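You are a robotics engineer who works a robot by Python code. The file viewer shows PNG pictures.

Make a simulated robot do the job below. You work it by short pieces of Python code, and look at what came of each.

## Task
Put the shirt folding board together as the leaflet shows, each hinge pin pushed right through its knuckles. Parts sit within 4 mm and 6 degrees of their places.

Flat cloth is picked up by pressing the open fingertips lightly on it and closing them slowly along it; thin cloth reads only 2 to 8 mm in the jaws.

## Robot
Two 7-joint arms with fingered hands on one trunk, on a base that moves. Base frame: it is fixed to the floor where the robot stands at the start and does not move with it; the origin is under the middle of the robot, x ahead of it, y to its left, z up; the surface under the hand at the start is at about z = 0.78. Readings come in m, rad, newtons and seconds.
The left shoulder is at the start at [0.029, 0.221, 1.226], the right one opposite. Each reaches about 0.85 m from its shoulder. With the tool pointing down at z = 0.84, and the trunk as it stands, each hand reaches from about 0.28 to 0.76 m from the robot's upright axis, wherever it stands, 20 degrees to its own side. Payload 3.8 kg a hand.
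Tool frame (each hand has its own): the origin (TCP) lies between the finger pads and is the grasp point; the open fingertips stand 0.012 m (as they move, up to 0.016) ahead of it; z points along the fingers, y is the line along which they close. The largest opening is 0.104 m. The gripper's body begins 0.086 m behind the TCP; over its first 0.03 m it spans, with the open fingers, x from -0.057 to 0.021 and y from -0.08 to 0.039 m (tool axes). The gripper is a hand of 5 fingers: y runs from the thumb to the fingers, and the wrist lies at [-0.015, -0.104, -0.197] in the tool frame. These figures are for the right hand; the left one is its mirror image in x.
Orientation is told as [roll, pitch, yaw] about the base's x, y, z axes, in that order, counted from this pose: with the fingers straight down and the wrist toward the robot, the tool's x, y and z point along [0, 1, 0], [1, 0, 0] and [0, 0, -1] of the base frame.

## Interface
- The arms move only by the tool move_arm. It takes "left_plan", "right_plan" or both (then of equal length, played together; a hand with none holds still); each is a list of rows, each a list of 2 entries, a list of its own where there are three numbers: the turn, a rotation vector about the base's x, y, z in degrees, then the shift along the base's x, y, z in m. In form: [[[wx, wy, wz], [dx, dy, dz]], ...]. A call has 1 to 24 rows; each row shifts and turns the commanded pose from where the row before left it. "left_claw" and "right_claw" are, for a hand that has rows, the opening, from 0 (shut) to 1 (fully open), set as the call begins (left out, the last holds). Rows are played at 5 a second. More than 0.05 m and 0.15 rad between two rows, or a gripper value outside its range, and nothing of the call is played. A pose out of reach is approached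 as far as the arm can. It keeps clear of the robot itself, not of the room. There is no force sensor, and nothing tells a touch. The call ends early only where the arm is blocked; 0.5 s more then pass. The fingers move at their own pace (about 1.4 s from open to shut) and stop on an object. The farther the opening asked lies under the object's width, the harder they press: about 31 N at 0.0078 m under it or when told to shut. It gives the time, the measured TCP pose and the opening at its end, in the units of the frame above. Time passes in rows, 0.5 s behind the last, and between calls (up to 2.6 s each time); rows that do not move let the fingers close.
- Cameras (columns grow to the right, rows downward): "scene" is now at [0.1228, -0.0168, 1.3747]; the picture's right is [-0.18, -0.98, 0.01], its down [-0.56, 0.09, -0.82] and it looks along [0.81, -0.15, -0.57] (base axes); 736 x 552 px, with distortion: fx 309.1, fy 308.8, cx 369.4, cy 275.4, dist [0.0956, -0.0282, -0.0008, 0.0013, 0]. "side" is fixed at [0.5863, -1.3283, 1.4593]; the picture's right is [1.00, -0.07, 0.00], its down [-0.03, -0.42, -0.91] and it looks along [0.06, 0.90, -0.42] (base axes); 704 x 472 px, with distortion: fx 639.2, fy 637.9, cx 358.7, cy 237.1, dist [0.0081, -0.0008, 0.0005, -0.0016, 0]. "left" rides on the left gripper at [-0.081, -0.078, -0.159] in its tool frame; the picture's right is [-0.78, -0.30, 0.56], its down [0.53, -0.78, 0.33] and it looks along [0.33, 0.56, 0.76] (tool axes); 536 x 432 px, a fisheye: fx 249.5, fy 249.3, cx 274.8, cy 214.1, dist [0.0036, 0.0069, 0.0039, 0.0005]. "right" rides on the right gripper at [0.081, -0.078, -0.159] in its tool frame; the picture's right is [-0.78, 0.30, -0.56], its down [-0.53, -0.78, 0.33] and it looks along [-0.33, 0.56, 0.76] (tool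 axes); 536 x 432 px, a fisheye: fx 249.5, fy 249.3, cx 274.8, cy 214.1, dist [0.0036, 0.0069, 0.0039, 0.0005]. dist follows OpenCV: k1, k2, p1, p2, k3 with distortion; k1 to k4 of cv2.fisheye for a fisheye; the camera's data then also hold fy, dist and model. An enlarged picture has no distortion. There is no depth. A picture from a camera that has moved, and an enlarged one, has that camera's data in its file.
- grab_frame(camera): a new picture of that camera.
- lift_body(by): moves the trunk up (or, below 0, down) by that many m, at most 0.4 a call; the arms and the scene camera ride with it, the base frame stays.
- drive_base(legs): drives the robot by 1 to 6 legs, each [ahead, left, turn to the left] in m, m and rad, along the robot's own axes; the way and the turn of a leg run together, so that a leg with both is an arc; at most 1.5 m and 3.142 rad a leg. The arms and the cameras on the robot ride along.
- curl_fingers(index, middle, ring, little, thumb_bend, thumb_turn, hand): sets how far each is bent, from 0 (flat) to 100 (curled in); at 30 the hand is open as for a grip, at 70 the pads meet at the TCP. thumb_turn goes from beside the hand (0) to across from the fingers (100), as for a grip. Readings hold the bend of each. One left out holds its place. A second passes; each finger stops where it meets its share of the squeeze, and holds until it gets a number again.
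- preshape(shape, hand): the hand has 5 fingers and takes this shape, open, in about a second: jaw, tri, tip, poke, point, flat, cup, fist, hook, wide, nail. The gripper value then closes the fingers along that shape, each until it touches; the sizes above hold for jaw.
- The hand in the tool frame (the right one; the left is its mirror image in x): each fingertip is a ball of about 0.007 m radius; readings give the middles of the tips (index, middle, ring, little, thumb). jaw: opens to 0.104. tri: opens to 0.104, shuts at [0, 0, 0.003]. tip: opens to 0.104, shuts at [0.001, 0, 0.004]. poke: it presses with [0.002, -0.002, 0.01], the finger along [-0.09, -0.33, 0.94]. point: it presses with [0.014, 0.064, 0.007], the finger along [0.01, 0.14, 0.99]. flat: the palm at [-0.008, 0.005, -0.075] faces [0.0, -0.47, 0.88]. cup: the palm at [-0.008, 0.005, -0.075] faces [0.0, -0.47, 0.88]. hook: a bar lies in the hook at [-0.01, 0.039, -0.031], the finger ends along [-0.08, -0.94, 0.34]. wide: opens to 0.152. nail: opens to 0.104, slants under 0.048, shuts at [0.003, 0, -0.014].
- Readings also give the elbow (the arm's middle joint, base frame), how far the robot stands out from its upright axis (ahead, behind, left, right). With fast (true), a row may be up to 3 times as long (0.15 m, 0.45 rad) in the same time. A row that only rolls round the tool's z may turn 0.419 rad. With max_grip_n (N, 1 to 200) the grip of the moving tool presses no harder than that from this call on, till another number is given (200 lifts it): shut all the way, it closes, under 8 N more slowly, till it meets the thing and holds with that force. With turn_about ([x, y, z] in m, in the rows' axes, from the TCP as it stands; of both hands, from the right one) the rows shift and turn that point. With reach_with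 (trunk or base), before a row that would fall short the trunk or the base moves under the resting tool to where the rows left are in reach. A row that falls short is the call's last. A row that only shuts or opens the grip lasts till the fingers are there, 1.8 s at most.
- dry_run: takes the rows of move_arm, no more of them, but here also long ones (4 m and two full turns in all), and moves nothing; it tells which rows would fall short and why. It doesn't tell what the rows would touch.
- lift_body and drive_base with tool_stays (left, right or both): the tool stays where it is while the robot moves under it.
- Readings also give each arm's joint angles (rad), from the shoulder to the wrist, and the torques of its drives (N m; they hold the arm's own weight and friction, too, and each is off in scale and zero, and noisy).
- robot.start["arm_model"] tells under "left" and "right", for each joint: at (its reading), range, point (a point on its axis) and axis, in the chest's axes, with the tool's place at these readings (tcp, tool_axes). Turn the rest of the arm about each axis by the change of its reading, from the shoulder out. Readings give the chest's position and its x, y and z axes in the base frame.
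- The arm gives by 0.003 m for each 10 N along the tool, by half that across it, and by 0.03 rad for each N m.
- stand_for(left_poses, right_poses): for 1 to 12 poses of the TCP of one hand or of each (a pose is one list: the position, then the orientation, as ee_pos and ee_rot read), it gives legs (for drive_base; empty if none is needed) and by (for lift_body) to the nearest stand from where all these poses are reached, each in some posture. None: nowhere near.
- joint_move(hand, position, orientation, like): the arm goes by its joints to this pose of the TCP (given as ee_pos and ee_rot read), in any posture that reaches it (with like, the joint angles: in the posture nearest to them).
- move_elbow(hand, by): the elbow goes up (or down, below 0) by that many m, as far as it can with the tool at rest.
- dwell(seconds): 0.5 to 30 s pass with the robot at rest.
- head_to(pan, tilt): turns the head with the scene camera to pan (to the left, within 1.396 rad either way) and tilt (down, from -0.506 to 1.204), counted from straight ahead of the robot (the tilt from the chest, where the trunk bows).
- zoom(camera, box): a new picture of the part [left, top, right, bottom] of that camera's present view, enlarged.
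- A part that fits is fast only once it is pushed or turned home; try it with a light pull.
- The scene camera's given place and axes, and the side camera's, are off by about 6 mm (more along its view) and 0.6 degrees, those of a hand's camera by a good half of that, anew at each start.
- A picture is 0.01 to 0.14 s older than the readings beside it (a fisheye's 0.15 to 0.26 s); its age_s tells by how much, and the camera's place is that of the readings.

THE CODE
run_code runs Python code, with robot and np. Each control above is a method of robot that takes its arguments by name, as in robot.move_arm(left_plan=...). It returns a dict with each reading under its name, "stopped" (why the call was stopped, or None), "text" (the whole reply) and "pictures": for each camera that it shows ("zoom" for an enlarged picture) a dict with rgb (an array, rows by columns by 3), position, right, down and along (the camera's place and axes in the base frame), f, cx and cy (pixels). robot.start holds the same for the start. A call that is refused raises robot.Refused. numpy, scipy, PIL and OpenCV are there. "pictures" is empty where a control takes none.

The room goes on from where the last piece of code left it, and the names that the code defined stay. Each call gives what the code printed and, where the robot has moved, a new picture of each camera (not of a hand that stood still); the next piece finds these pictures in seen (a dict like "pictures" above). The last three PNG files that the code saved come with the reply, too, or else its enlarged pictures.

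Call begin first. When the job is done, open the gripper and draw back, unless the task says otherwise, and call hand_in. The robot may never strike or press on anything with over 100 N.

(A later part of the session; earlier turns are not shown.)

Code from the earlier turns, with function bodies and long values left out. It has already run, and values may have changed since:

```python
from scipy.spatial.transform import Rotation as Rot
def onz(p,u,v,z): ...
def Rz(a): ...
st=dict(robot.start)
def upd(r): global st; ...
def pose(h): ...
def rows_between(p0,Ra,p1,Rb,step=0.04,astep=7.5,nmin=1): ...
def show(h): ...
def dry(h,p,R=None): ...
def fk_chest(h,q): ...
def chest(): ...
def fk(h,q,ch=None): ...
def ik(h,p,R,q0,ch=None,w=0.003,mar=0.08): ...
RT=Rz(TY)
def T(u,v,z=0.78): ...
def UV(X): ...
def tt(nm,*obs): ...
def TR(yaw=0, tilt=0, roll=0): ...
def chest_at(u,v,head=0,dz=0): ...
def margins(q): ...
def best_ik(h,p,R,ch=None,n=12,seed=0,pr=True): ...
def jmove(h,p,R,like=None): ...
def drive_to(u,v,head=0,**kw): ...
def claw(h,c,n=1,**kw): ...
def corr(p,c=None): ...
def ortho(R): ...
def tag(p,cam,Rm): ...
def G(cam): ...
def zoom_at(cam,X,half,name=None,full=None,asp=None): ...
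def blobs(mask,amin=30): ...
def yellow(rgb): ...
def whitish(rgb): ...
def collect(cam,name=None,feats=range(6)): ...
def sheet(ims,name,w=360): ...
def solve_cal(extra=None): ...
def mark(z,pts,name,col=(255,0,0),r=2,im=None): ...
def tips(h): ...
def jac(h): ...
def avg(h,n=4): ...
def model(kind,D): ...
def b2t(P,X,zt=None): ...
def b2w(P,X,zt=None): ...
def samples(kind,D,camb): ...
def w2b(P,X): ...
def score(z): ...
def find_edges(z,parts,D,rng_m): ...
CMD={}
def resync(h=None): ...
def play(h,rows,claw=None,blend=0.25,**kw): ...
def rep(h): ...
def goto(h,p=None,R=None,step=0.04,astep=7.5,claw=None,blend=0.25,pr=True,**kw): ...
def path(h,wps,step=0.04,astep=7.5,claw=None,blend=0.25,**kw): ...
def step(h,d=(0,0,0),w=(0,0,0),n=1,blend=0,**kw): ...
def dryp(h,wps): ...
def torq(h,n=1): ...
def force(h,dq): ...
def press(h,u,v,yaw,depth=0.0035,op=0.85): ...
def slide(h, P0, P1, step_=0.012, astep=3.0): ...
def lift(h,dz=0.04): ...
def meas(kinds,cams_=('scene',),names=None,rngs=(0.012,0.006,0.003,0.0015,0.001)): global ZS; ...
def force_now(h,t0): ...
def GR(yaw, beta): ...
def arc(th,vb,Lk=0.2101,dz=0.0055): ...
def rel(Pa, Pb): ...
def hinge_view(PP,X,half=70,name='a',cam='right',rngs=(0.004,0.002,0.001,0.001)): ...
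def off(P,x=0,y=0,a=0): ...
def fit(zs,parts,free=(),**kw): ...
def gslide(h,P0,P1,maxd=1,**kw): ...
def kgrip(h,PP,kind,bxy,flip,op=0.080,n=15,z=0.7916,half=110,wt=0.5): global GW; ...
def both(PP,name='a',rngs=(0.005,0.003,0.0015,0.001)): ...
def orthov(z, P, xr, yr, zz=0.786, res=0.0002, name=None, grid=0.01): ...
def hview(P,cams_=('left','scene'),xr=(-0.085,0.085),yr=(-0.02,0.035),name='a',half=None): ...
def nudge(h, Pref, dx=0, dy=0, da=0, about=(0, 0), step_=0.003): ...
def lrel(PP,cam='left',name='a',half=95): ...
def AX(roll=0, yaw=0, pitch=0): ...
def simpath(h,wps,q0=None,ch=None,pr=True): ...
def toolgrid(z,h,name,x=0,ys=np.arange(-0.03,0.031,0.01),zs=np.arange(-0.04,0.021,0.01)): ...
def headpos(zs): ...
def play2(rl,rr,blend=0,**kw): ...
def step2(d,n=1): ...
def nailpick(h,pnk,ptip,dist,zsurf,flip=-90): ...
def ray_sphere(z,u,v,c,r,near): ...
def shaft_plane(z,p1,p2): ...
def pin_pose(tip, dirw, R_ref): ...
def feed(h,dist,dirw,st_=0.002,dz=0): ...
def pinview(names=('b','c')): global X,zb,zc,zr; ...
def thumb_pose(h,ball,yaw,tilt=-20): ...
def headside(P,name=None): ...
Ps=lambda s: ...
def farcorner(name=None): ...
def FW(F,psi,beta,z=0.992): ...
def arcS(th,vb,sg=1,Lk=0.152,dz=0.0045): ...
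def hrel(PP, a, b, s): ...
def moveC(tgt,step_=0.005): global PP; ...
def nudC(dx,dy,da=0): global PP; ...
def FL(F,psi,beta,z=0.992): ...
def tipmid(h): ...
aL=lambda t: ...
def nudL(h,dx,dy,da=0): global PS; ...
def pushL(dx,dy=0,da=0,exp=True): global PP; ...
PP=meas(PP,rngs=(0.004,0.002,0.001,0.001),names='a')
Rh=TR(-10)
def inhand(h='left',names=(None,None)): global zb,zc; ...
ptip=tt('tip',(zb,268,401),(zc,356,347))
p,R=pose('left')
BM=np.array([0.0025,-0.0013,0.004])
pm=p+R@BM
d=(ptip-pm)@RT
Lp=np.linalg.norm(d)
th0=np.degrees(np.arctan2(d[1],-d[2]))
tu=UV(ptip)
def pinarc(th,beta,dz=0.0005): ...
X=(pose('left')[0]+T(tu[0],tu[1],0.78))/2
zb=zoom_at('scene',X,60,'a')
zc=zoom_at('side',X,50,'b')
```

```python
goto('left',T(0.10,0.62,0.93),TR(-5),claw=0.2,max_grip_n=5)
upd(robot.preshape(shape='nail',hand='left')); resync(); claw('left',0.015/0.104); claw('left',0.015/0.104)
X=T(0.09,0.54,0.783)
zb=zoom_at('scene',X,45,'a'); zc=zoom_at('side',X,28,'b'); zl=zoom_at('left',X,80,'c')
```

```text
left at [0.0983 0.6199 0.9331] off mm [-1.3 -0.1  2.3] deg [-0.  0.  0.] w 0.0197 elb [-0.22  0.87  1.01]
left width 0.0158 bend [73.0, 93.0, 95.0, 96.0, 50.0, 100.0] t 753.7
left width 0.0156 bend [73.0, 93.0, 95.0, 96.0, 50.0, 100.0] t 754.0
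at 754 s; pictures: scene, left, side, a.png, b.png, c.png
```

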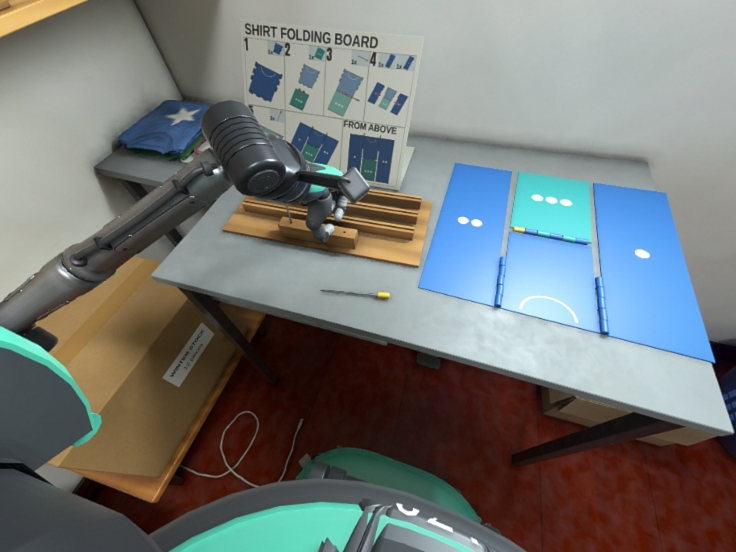

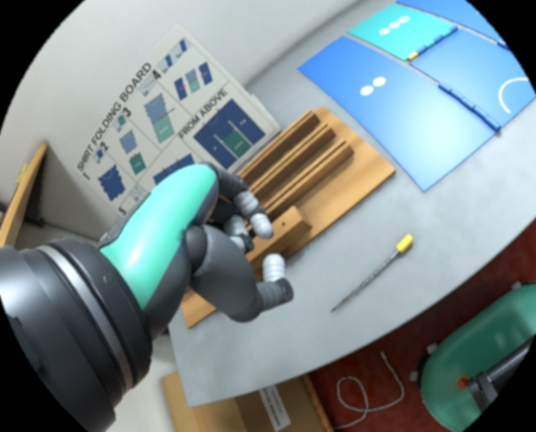

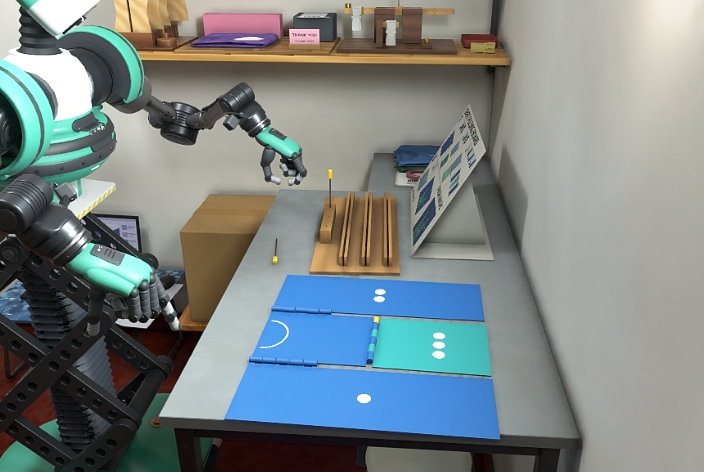

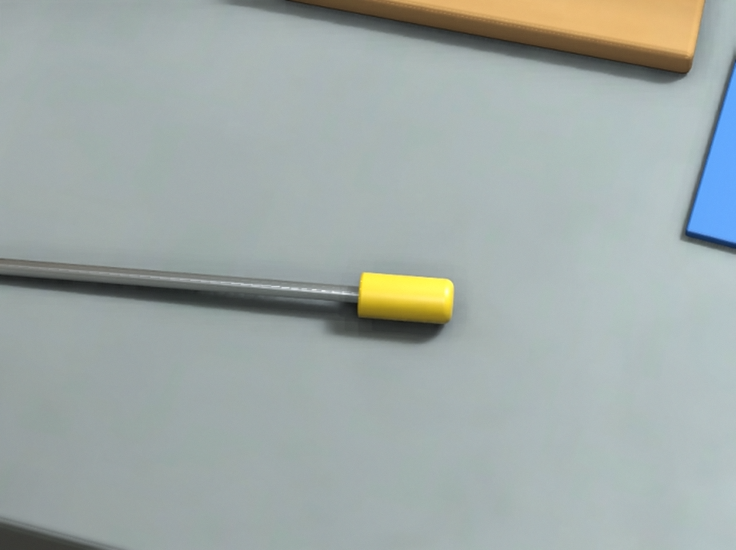

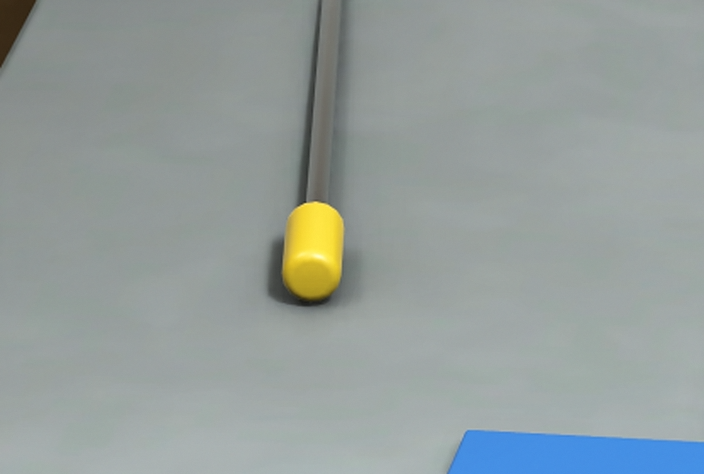

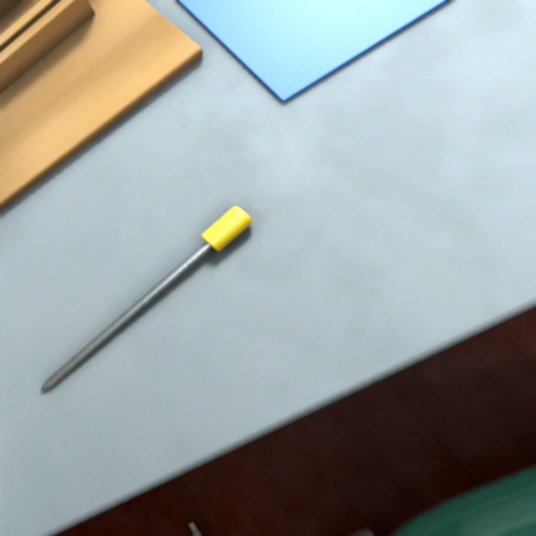

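```python
a1=onz(zb,359,294,0.7852); a2=onz(zb,0,267,0.7828); b1=onz(zl,210,244,0.7852); b2=onz(zl,42,391,0.7819); c1=onz(zc,318,200,0.7852); c2=onz(zc,332,0,0.7835)
for x in (a1,b1,c1,a2,b2,c2): print(UV(x).round(4))
pnk=(a1+b1)/2; pnk=pnk+RT[:,0]*((UV(c1)[0]-UV(pnk)[0])/3)
dirs=[(a2-a1)/np.linalg.norm(a2-a1),(b2-b1)/np.linalg.norm(b2-b1)]; dd=np.mean(dirs,0); ptip=pnk+dd*0.1155
gpt=nailpick('left',pnk,ptip,0.024,0.78)
X=pose('left')[0]
zb=zoom_at('scene',X+dd*0.03,50,'b'); zl=zoom_at('left',X,70,'c')
```

```text
[0.083  0.5408 0.7852]
[0.085  0.5392 0.7852]
[0.0821 0.5501 0.7852]
[0.0684 0.627  0.7828]
[0.0664 0.6522 0.7819]
[0.0675 0.6399 0.7835]
pin angle 99.46187835663136 [0.0794 0.5636 0.7845]
left width 0.0156 bend [73.0, 93.0, 95.0, 96.0, 50.0, 100.0] t 756.5
left at [0.0801 0.5682 0.7763] off mm [ 0.8  1.2 -2. ] deg [-0.  0.  0.] w 0.0156 elb [-0.24  0.81  0.95]
[0.0808 0.5671 0.7737] 0.7753 [ 0.7 -0.3 -0.4]
[0.0809 0.567  0.7736] 0.7743 [-0.6 -0.   0.8]
[0.0807 0.5674 0.7719] 0.7733 [-0.   0.3  2.5]
left width 0.0009 bend [76.0, 94.0, 96.0, 97.0, 50.0, 100.0] t 761.3
left width 0.0012 bend [76.0, 98.0, 100.0, 100.0, 50.0, 100.0] t 762.0
[-0.0053, 0.0052, -0.0142] [-0.0026, -0.0077, -0.016]
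at 766 s; pictures: scene, left, side, a.png, b.png, c.png
```

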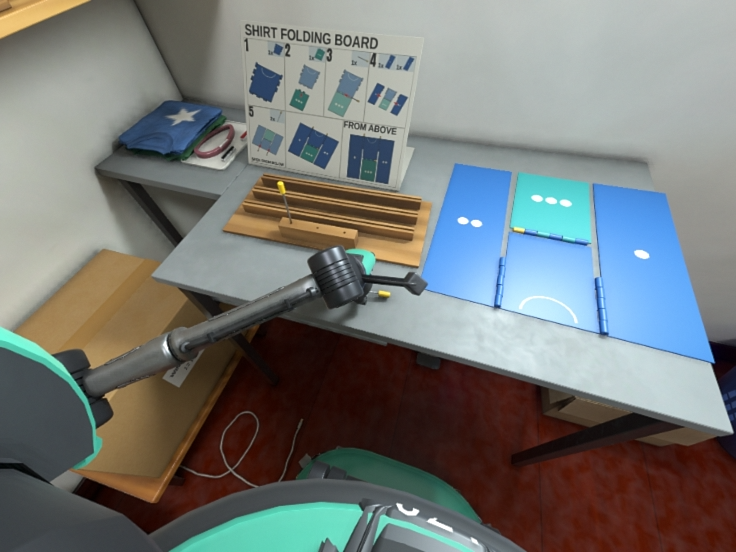

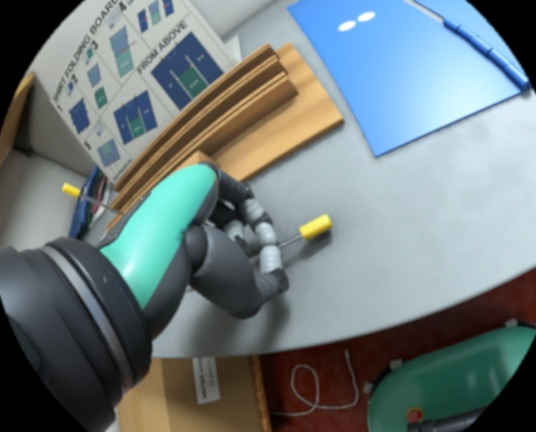

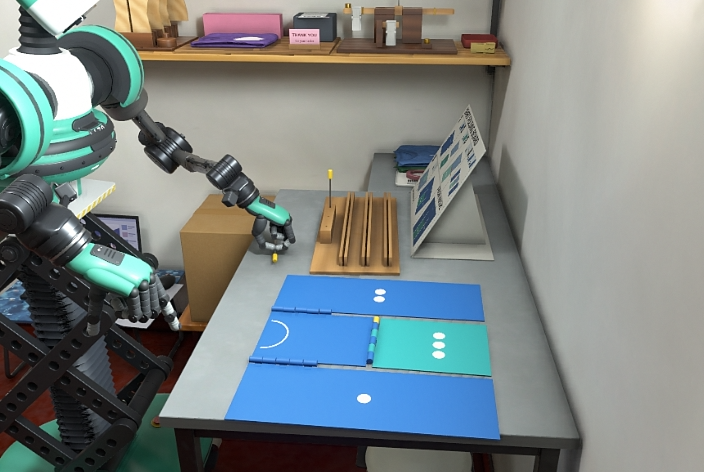

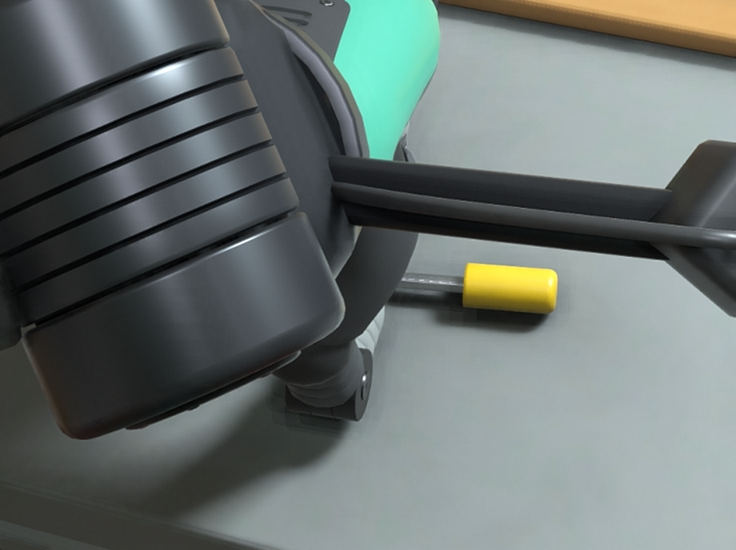

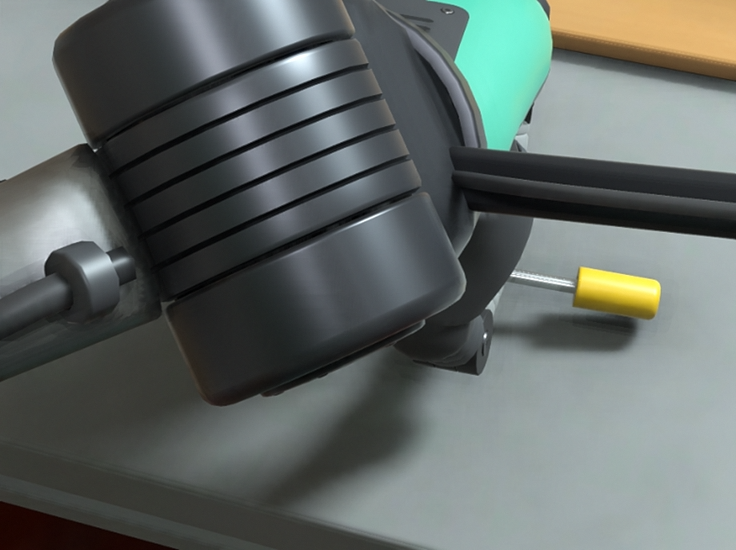

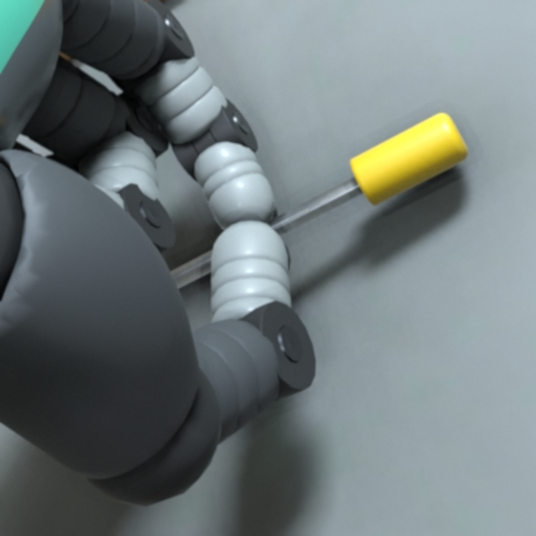

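```python
PP=meas(PP,cams_=('scene','side'),rngs=(0.003,0.002,0.001,0.001))
Pc=PP['C'].copy(); MOUTH=b2w(Pc,[0.08485,0.2099,0.006])[0]; HD=b2w(Pc,[0.08485,0,0.006])[0]-MOUTH; HD/=np.linalg.norm(HD); print(UV(MOUTH),HD@RT)
yawH=Pc[2]+180
wps=[(T(0.065,0.50,0.795),TR(5)),(T(0.055,0.42,0.797),TR(-30)),(T(0.030,0.335,0.795),TR(yawH-90))]
dryp('left',wps+[(T(0.03,0.325,0.775),TR(yawH-90)),(T(0.08,0.32,0.775),TR(yawH-90))]); simpath('left',wps)
path('left',wps,step=0.015,astep=4,blend=0); print(st['left_joint angles'])
goto('right',T(0.14,0.10,0.95),TR(15),pr=False); goto('right',T(0.25,0.225,0.88),TR(20)); upd(robot.dwell(seconds=0.5))
X=pose('left')[0]+HD*0.03
zr=zoom_at('right',MOUTH-HD*0.04,85,'a'); zc=zoom_at('side',X,50,'b'); zb=zoom_at('scene',X,70,'c')
```

```text
{'C': [0.3265, 0.2292, -181.9013], 'F': [0.3274, 0.2288, -182.9313], 'R': [0.3263, 0.2279, -181.9551], 'L': [0.3263, 0.2285, -181.8138]} {} n [[120, 157, 301, 203], [133, 164, 250, 249]] med 0.22
[0.1195 0.321  0.786 ] [ 0.9994 -0.0332  0.    ]
every row is in reach
[ 0.34  0.51 -0.86  2.1  -0.03 -1.51  1.04] err 0.000 0.000 elb [-0.22  0.77  0.93] wrist [-0.04  0.51  0.99]
[ 0.49  0.5  -0.98  2.03  0.26 -1.25  0.6 ] err 0.000 0.001 elb [-0.19  0.77  0.95] wrist [-0.03  0.49  0.99]
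[ 0.79  0.35 -1.13  1.69  1.09 -1.12 -0.56] err 0.000 0.002 elb [-0.12  0.72  0.98] wrist [0.05 0.44 0.99]
left at [0.0294 0.3344 0.7944] off mm [-0.6 -0.6 -0.6] deg [-0.2  0.   0.1] w 0.0001 elb [-0.11  0.73  0.98]
[0.82, 0.368, -1.169, 1.686, 1.117, -1.087, -0.545]
right at [0.2486 0.2277 0.8802] off mm [-1.   2.1  0.2] deg [-0.   0.1 -0. ] w 0.0948 elb [-0.14  0.08  0.98]
at 777 s; pictures: scene, right, left, side, a.png, b.png, c.png
```

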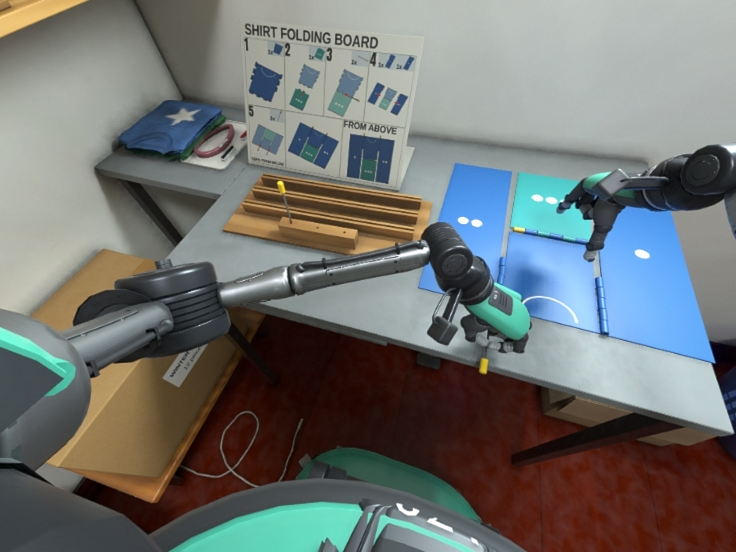

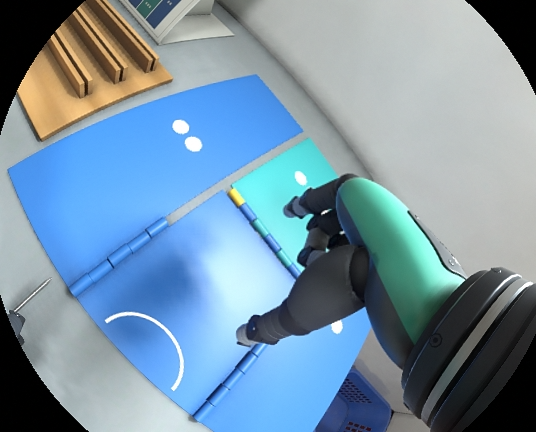

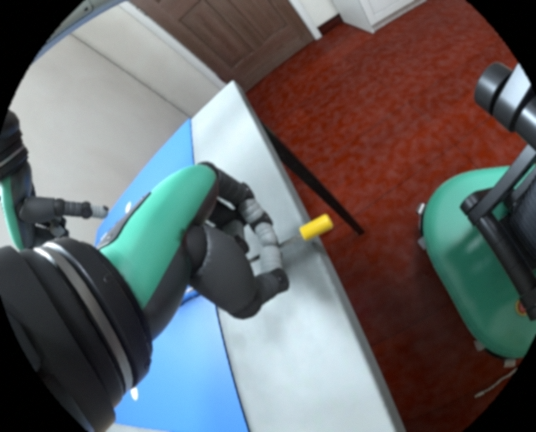

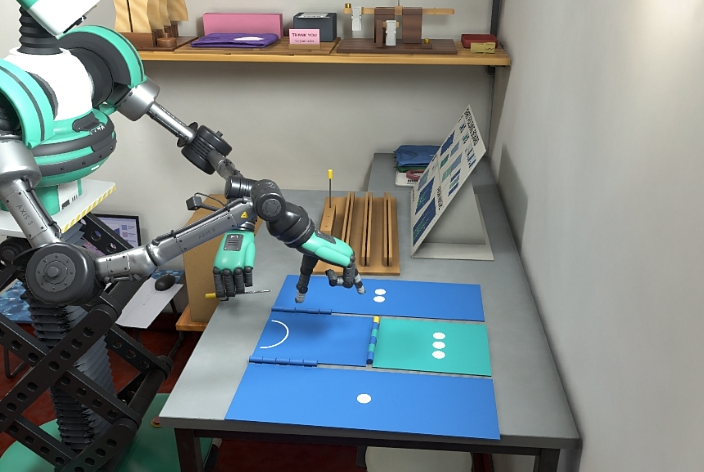

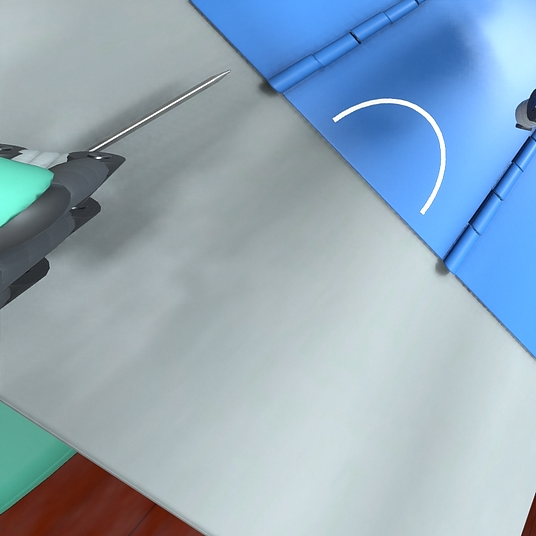

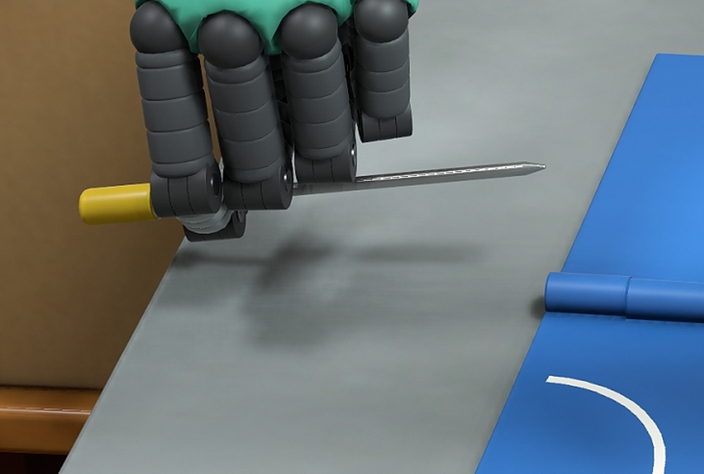

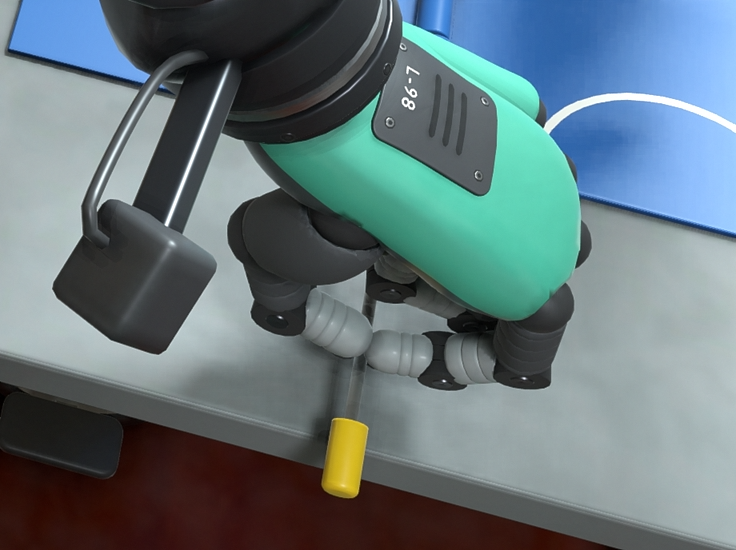

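```python
ptip=tt('tip',(zr,230,71),(zc,546,166)); mo=tt('mouth',(zr,275,86),(zc,549,293)); print('model mouth',UV(MOUTH).round(4))
pend=tt('head end',(zb,342,485),(zc,82,207))
ptipc=ptip+(MOUTH-mo)
d=(ptipc-pend); print(np.linalg.norm(d),(d@RT)/np.linalg.norm(d))
# shaft planes from the right and side cameras
o1,n1=shaft_plane(zr,(92,150),(215,79)); o2,n2=shaft_plane(zc,(296,188),(520,168)); d2=np.cross(n1,n2); d2/=np.linalg.norm(d2); d2*=np.sign(d2@d); print('by planes',d2@RT)
p,R=pose('left'); DP=((d/np.linalg.norm(d)+d2)/2)@R; DP/=np.linalg.norm(DP); HC=(ptipc-p)@R-DP*0.1275; print(DP,HC)
pp,RR=pin_pose(MOUTH-HD*0.008,HD,TR(yawH-90)); print(UV(pp),(Rot.from_matrix(RR@R.T).as_rotvec(degrees=True)@RT).round(1))
print('tips z',[(RR@np.array(t)+pp)[2].round(4) for t in st['left_fingertips']])
```

```text
tip [0.1167 0.3364 0.8175] [0.0009, 0.0009]
mouth [0.1192 0.3222 0.7843] [0.0003, 0.0003]
model mouth [0.1195 0.321  0.786 ]
head end [-0.0176  0.3387  0.7968] [0.0013, 0.0013]
0.13652188680117502 [ 0.986  -0.0265  0.1644]
by planes [ 0.985  -0.0398  0.1677]
[ 0.9861  0.0021 -0.166 ] [-0.0393 -0.0028 -0.0049]
[0.022  0.3215 0.7746] [0.5 9.5 0. ]
tips z [np.float64(0.7895), np.float64(0.8288), np.float64(0.834), np.float64(0.8364), np.float64(0.7908)]
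at 777 s; pictures: none, as the robot has not moved
```

```python
goto('left',pp+[0,0,0.012],RR,step=0.006,astep=2,blend=0); t0=torq('left',2)
goto('left',pp+[0,0,0.004],RR,step=0.004,blend=0); print(force_now('left',t0))
goto('left',pp+[0,0,0.001],RR,step=0.002,blend=0); print(force_now('left',t0)); upd(robot.dwell(seconds=0.5))
def pv(n=('a','b','c'),ahead=0.0):
    global zr,zc,zb
    zr=zoom_at('right',MOUTH+HD*ahead,32,n[0]); zc=zoom_at('side',MOUTH+HD*(ahead-0.02),28,n[1])
    if len(n)>2: zb=zoom_at('side',MOUTH-HD*0.04,58,n[2])
pv()
```

```text
left at [0.0215 0.3229 0.7842] off mm [-0.4  1.4 -2.4] deg [ 0.1  0.  -0.1] w 0.0001 elb [-0.1   0.7   0.98]
left at [0.0223 0.324  0.7764] off mm [ 0.3  2.5 -2.2] deg [ 0.1 -0.1 -0.1] w 0.0001 elb [-0.11  0.7   0.98]
[-0.7  1.3  1.7]
left at [0.0218 0.323  0.7742] off mm [-0.1  1.4 -1.4] deg [ 0.1 -0.1 -0.1] w 0.0001 elb [-0.11  0.7   0.98]
[-0.6  1.4  1.3]
at 781 s; pictures: scene, left, side, a.png, b.png, c.png
```

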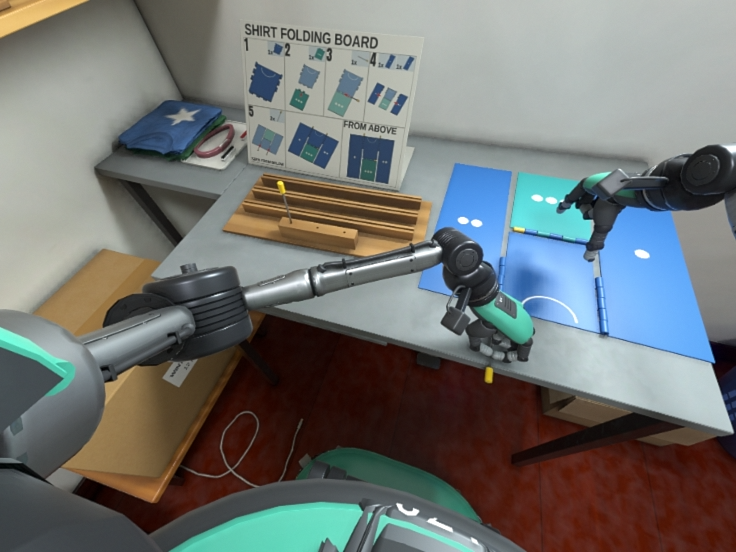

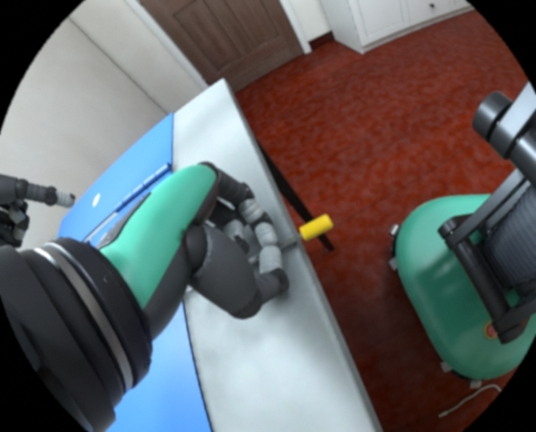

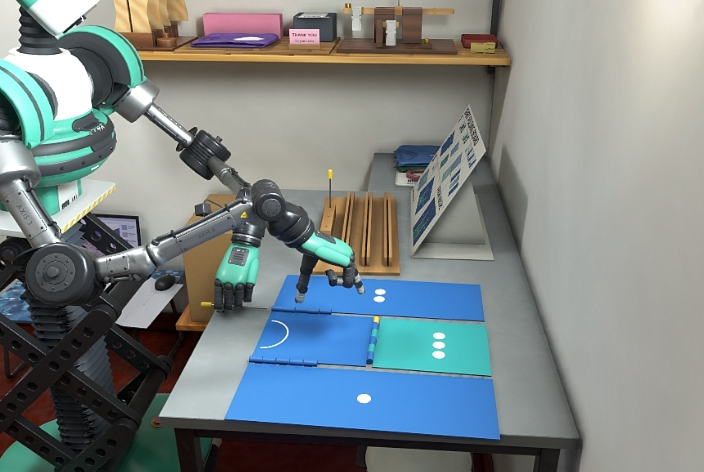

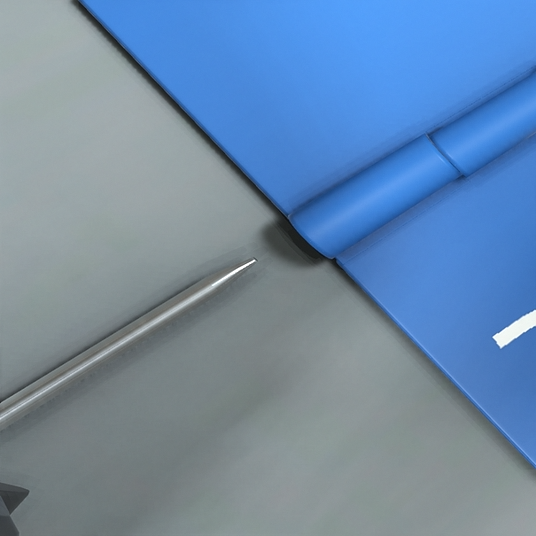

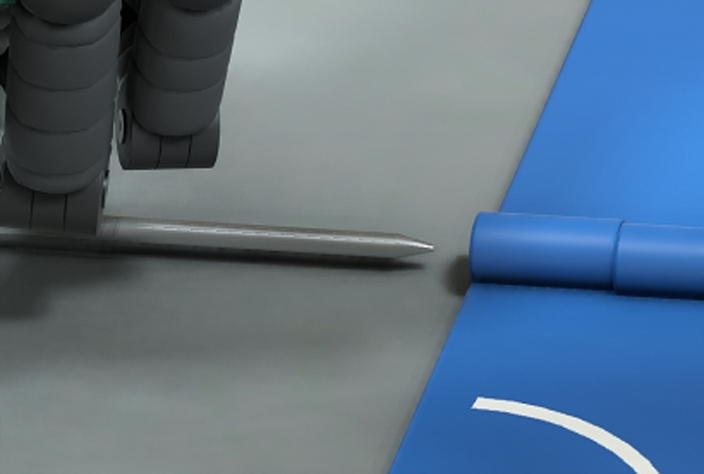

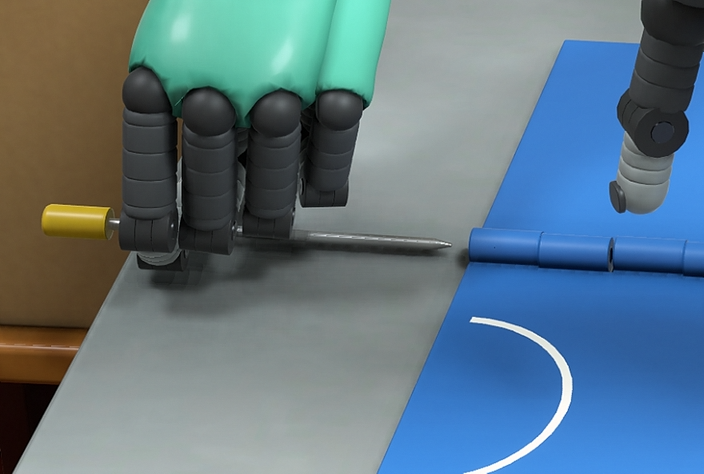

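```python
ptip=tt('tip',(zr,255,261),(zc,434,247)); mo=tt('mouth',(zr,312,236),(zc,476,248))
LATV=np.cross([0,0,1.],HD)
e=ptip-mo; print('along,left,up mm',(np.array([e@HD,e@LATV,e[2]])*1000).round(2))
goto('left',CMD['left'][0]-LATV*(e@LATV)-[0,0,e[2]]+HD*(-(e@HD)-0.0025),step=0.002,blend=0); upd(robot.dwell(seconds=0.5))
pv(('a','b'))
```

```text
tip [0.1113 0.324  0.7832] [0.0008, 0.0008]
mouth [0.119  0.3217 0.7848] [0.0005, 0.0005]
along,left,up mm [-7.74  2.06 -1.57]
left at [0.0278 0.3218 0.775 ] off mm [ 0.6  2.5 -2.2] deg [ 0.1 -0.1 -0.1] w 0.0001 elb [-0.1   0.7   0.98]
at 782 s; pictures: scene, left, side, a.png, b.png
```

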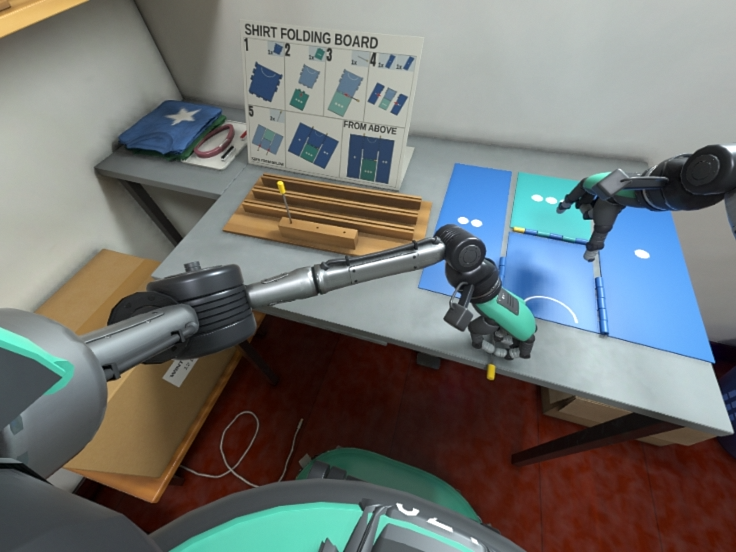

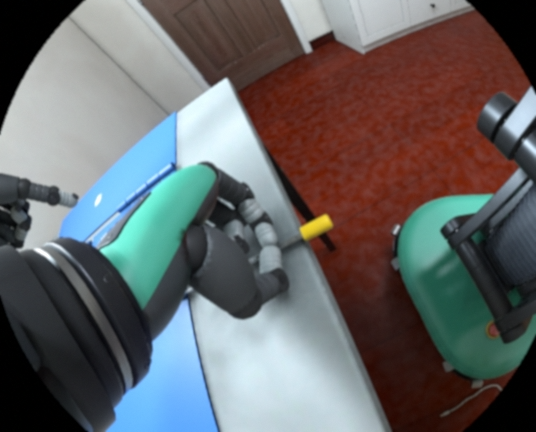

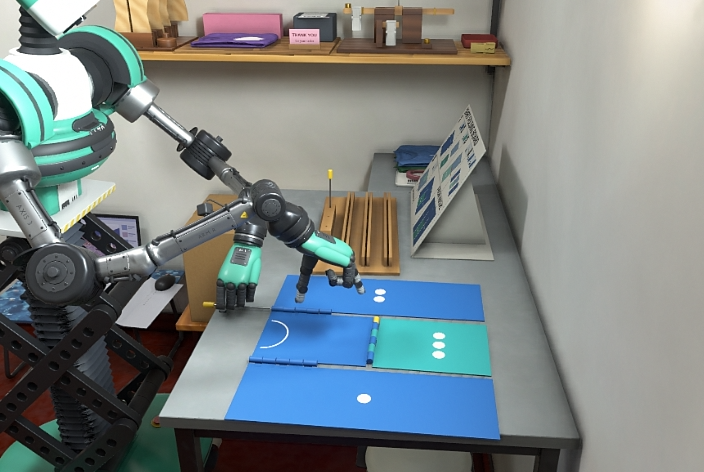

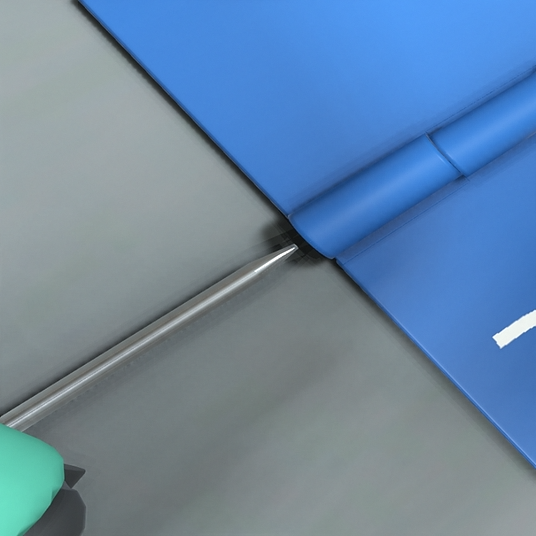

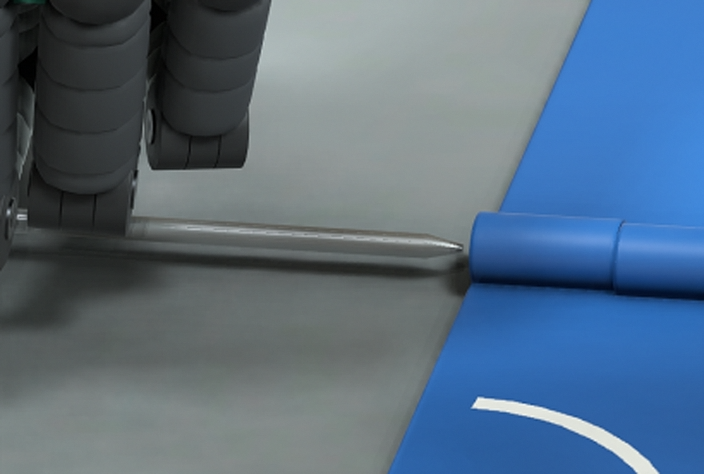

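```python
def mon():
    Q=meas(PM,cams_=('side',),rngs=(0.003,0.002,0.001,0.001))
    out={k:(w2b(PM[k],b2w(Q[k],[0.085 if k!='L' else -0.085,0.15,0])[0])[:2]*1000-[85 if k!='L' else -85,150]).round(1) for k in Q}; print('   moved',out); return max(abs(v).max() for k,v in out.items() if k in 'CRL')
PM=meas(PP,cams_=('side',),rngs=(0.003,0.002,0.001,0.001))
tot=0
for dfeed in (0.012,0.010,0.007,0.007):
    feed('left',dfeed,HD); tot+=dfeed; m=mon(); print('fed',tot)
    if m>1.8: break
pv(('a','b','c'),0.01)
```

```text
{'C': [0.3267, 0.2289, -181.8374], 'F': [0.3274, 0.2287, -182.6621], 'R': [0.3269, 0.2284, -181.7545], 'L': [0.3262, 0.2285, -181.7562]} {} n [[136, 158, 240, 247]] med 0.18
left at [0.0402 0.3207 0.7753] off mm [ 1.1  1.8 -1.9] deg [ 0.1 -0.1 -0.1] w 0.0001 elb [-0.1   0.69  0.98]
{'C': [0.3266, 0.229, -181.816], 'F': [0.3274, 0.2288, -182.6543], 'R': [0.3269, 0.2285, -181.7315], 'L': [0.3262, 0.2285, -181.7519]} {} n [[143, 160, 241, 245]] med 0.19
   moved {'C': array([0.1, 0.1]), 'F': array([0.1, 0. ]), 'R': array([ 0.1, -0. ]), 'L': array([0.1, 0. ])}
fed 0.012
left at [0.0509 0.3205 0.7747] off mm [ 1.8  1.9 -2.5] deg [ 0.1 -0.1 -0.1] w 0.0001 elb [-0.1   0.69  0.98]
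{'C': [0.3266, 0.229, -181.8093], 'F': [0.3274, 0.2289, -182.6648], 'R': [0.3269, 0.2285, -181.7318], 'L': [0.3262, 0.2285, -181.7505]} {} n [[146, 161, 241, 241]] med 0.19
   moved {'C': array([0.1, 0.1]), 'F': array([ 0.1, -0. ]), 'R': array([ 0.1, -0. ]), 'L': array([0.1, 0. ])}
fed 0.022
left at [0.0562 0.32   0.7745] off mm [ 0.1  1.7 -2.7] deg [ 0.  -0.1 -0.1] w 0.0001 elb [-0.09  0.68  0.99]
{'C': [0.3266, 0.229, -181.8098], 'F': [0.3274, 0.2288, -182.6524], 'R': [0.3269, 0.2285, -181.7337], 'L': [0.3262, 0.2285, -181.7528]} {} n [[146, 159, 240, 244]] med 0.19
   moved {'C': array([0.1, 0.1]), 'F': array([0.1, 0. ]), 'R': array([ 0.1, -0. ]), 'L': array([0.1, 0. ])}
fed 0.028999999999999998
left at [0.0637 0.3204 0.7758] off mm [ 0.6  2.3 -1.4] deg [ 0.1  0.  -0.1] w 0.0001 elb [-0.09  0.68  0.99]
{'C': [0.3266, 0.229, -181.8098], 'F': [0.3274, 0.2288, -182.654], 'R': [0.3269, 0.2285, -181.7327], 'L': [0.3262, 0.2285, -181.7545]} {} n [[144, 160, 240, 242]] med 0.19
   moved {'C': array([0.1, 0.1]), 'F': array([0.1, 0. ]), 'R': array([ 0.1, -0. ]), 'L': array([0.1, 0. ])}
fed 0.036
at 790 s; pictures: scene, left, side, a.png, b.png, c.png
```

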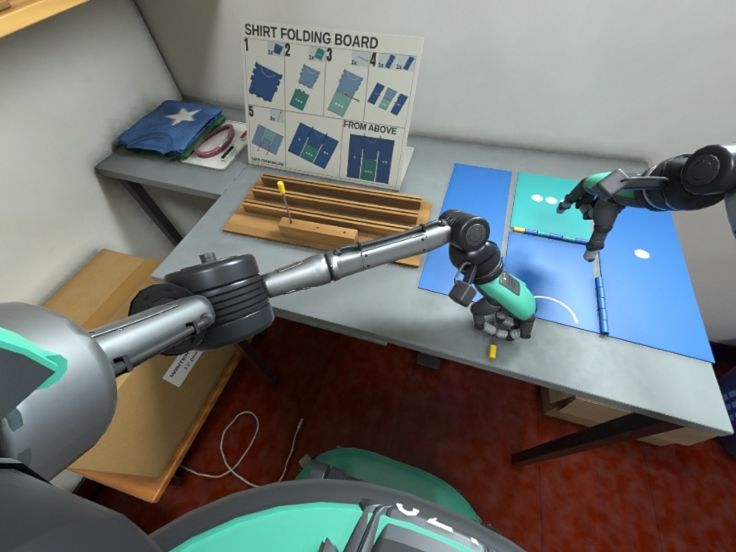

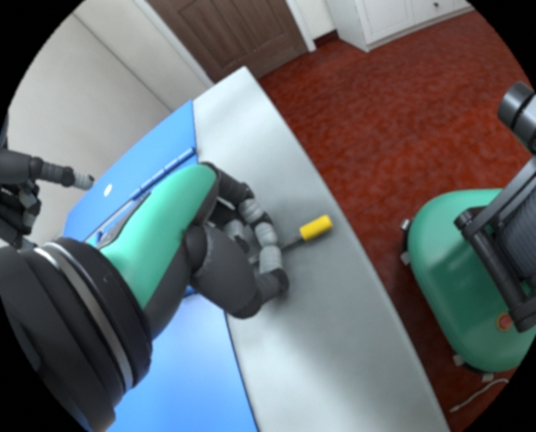

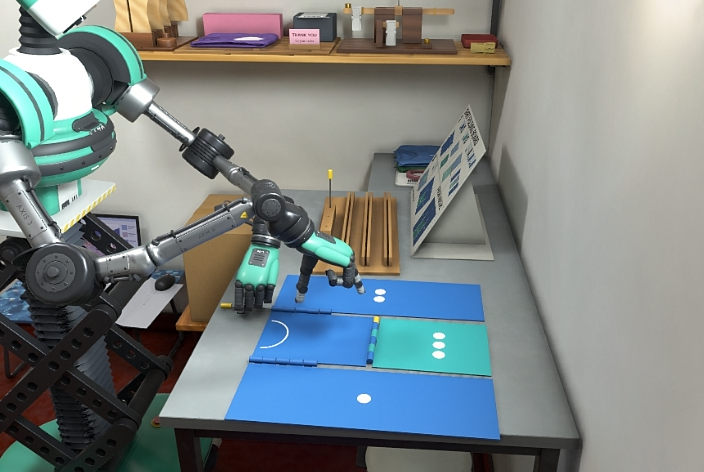

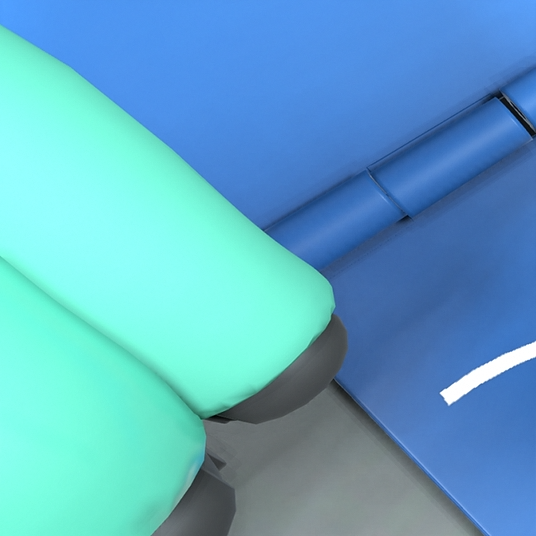

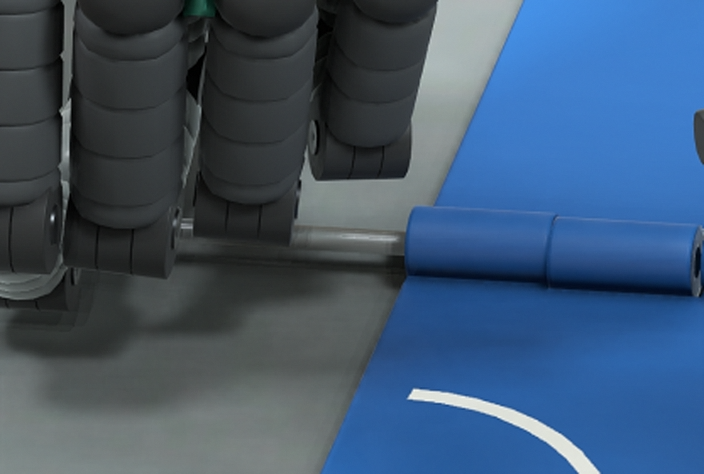

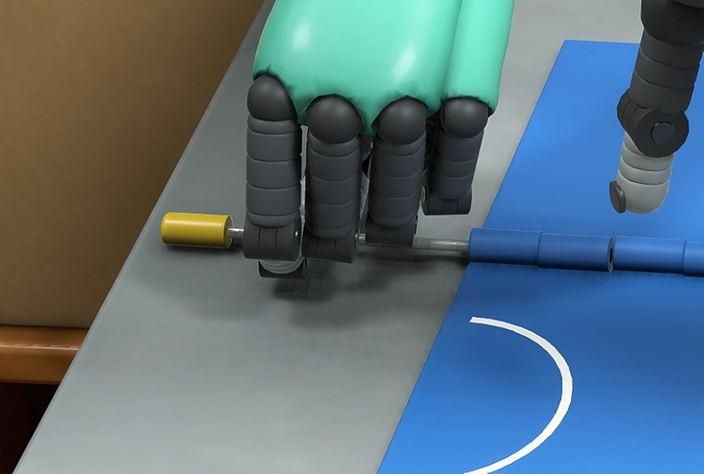

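```python
for dfeed in (0.010,0.008,0.012):
    feed('left',dfeed,HD); tot+=dfeed; m=mon(); print('fed',tot)
    if m>1.8: break
pv(('a','b','c'),0.01)
```

```text
left at [0.075  0.3198 0.7744] off mm [ 1.9  2.  -2.8] deg [ 0.1 -0.1 -0.1] w 0.0001 elb [-0.09  0.67  0.99]
{'C': [0.3266, 0.229, -181.7819], 'F': [0.3274, 0.2289, -182.6647], 'R': [0.3273, 0.2284, -181.6655], 'L': [0.3262, 0.2285, -181.7507]} {} n [[140, 162, 240, 243]] med 0.19
   moved {'C': array([-0. ,  0.1]), 'F': array([ 0.1, -0. ]), 'R': array([-0.2, -0.2]), 'L': array([0.1, 0. ])}
fed 0.046
left at [0.0826 0.3181 0.7753] off mm [ 1.5  0.6 -1.9] deg [ 0.1 -0.1 -0.1] w 0.0001 elb [-0.09  0.67  0.99]
{'C': [0.3267, 0.229, -181.8582], 'F': [0.3274, 0.2288, -182.6473], 'R': [0.3273, 0.2285, -181.7034], 'L': [0.3262, 0.2285, -181.7514]} {} n [[148, 158, 225, 243]] med 0.2
   moved {'C': array([0.1, 0. ]), 'F': array([0., 0.]), 'R': array([-0. , -0.3]), 'L': array([0.1, 0. ])}
fed 0.054
left at [0.0939 0.319  0.775 ] off mm [ 0.8  1.9 -2.2] deg [ 0.1  0.  -0.1] w 0.0001 elb [-0.08  0.66  1.  ]
{'C': [0.3267, 0.2289, -182.006], 'F': [0.3274, 0.2288, -182.6475], 'R': [0.3273, 0.2289, -181.7789], 'L': [0.3262, 0.2285, -181.7537]} {} n [[121, 157, 183, 244]] med 0.18
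   moved {'C': array([ 0.4, -0.3]), 'F': array([0., 0.]), 'R': array([ 0.6, -0.4]), 'L': array([0.1, 0. ])}
fed 0.066
at 795 s; pictures: scene, left, side, a.png, b.png, c.png
```

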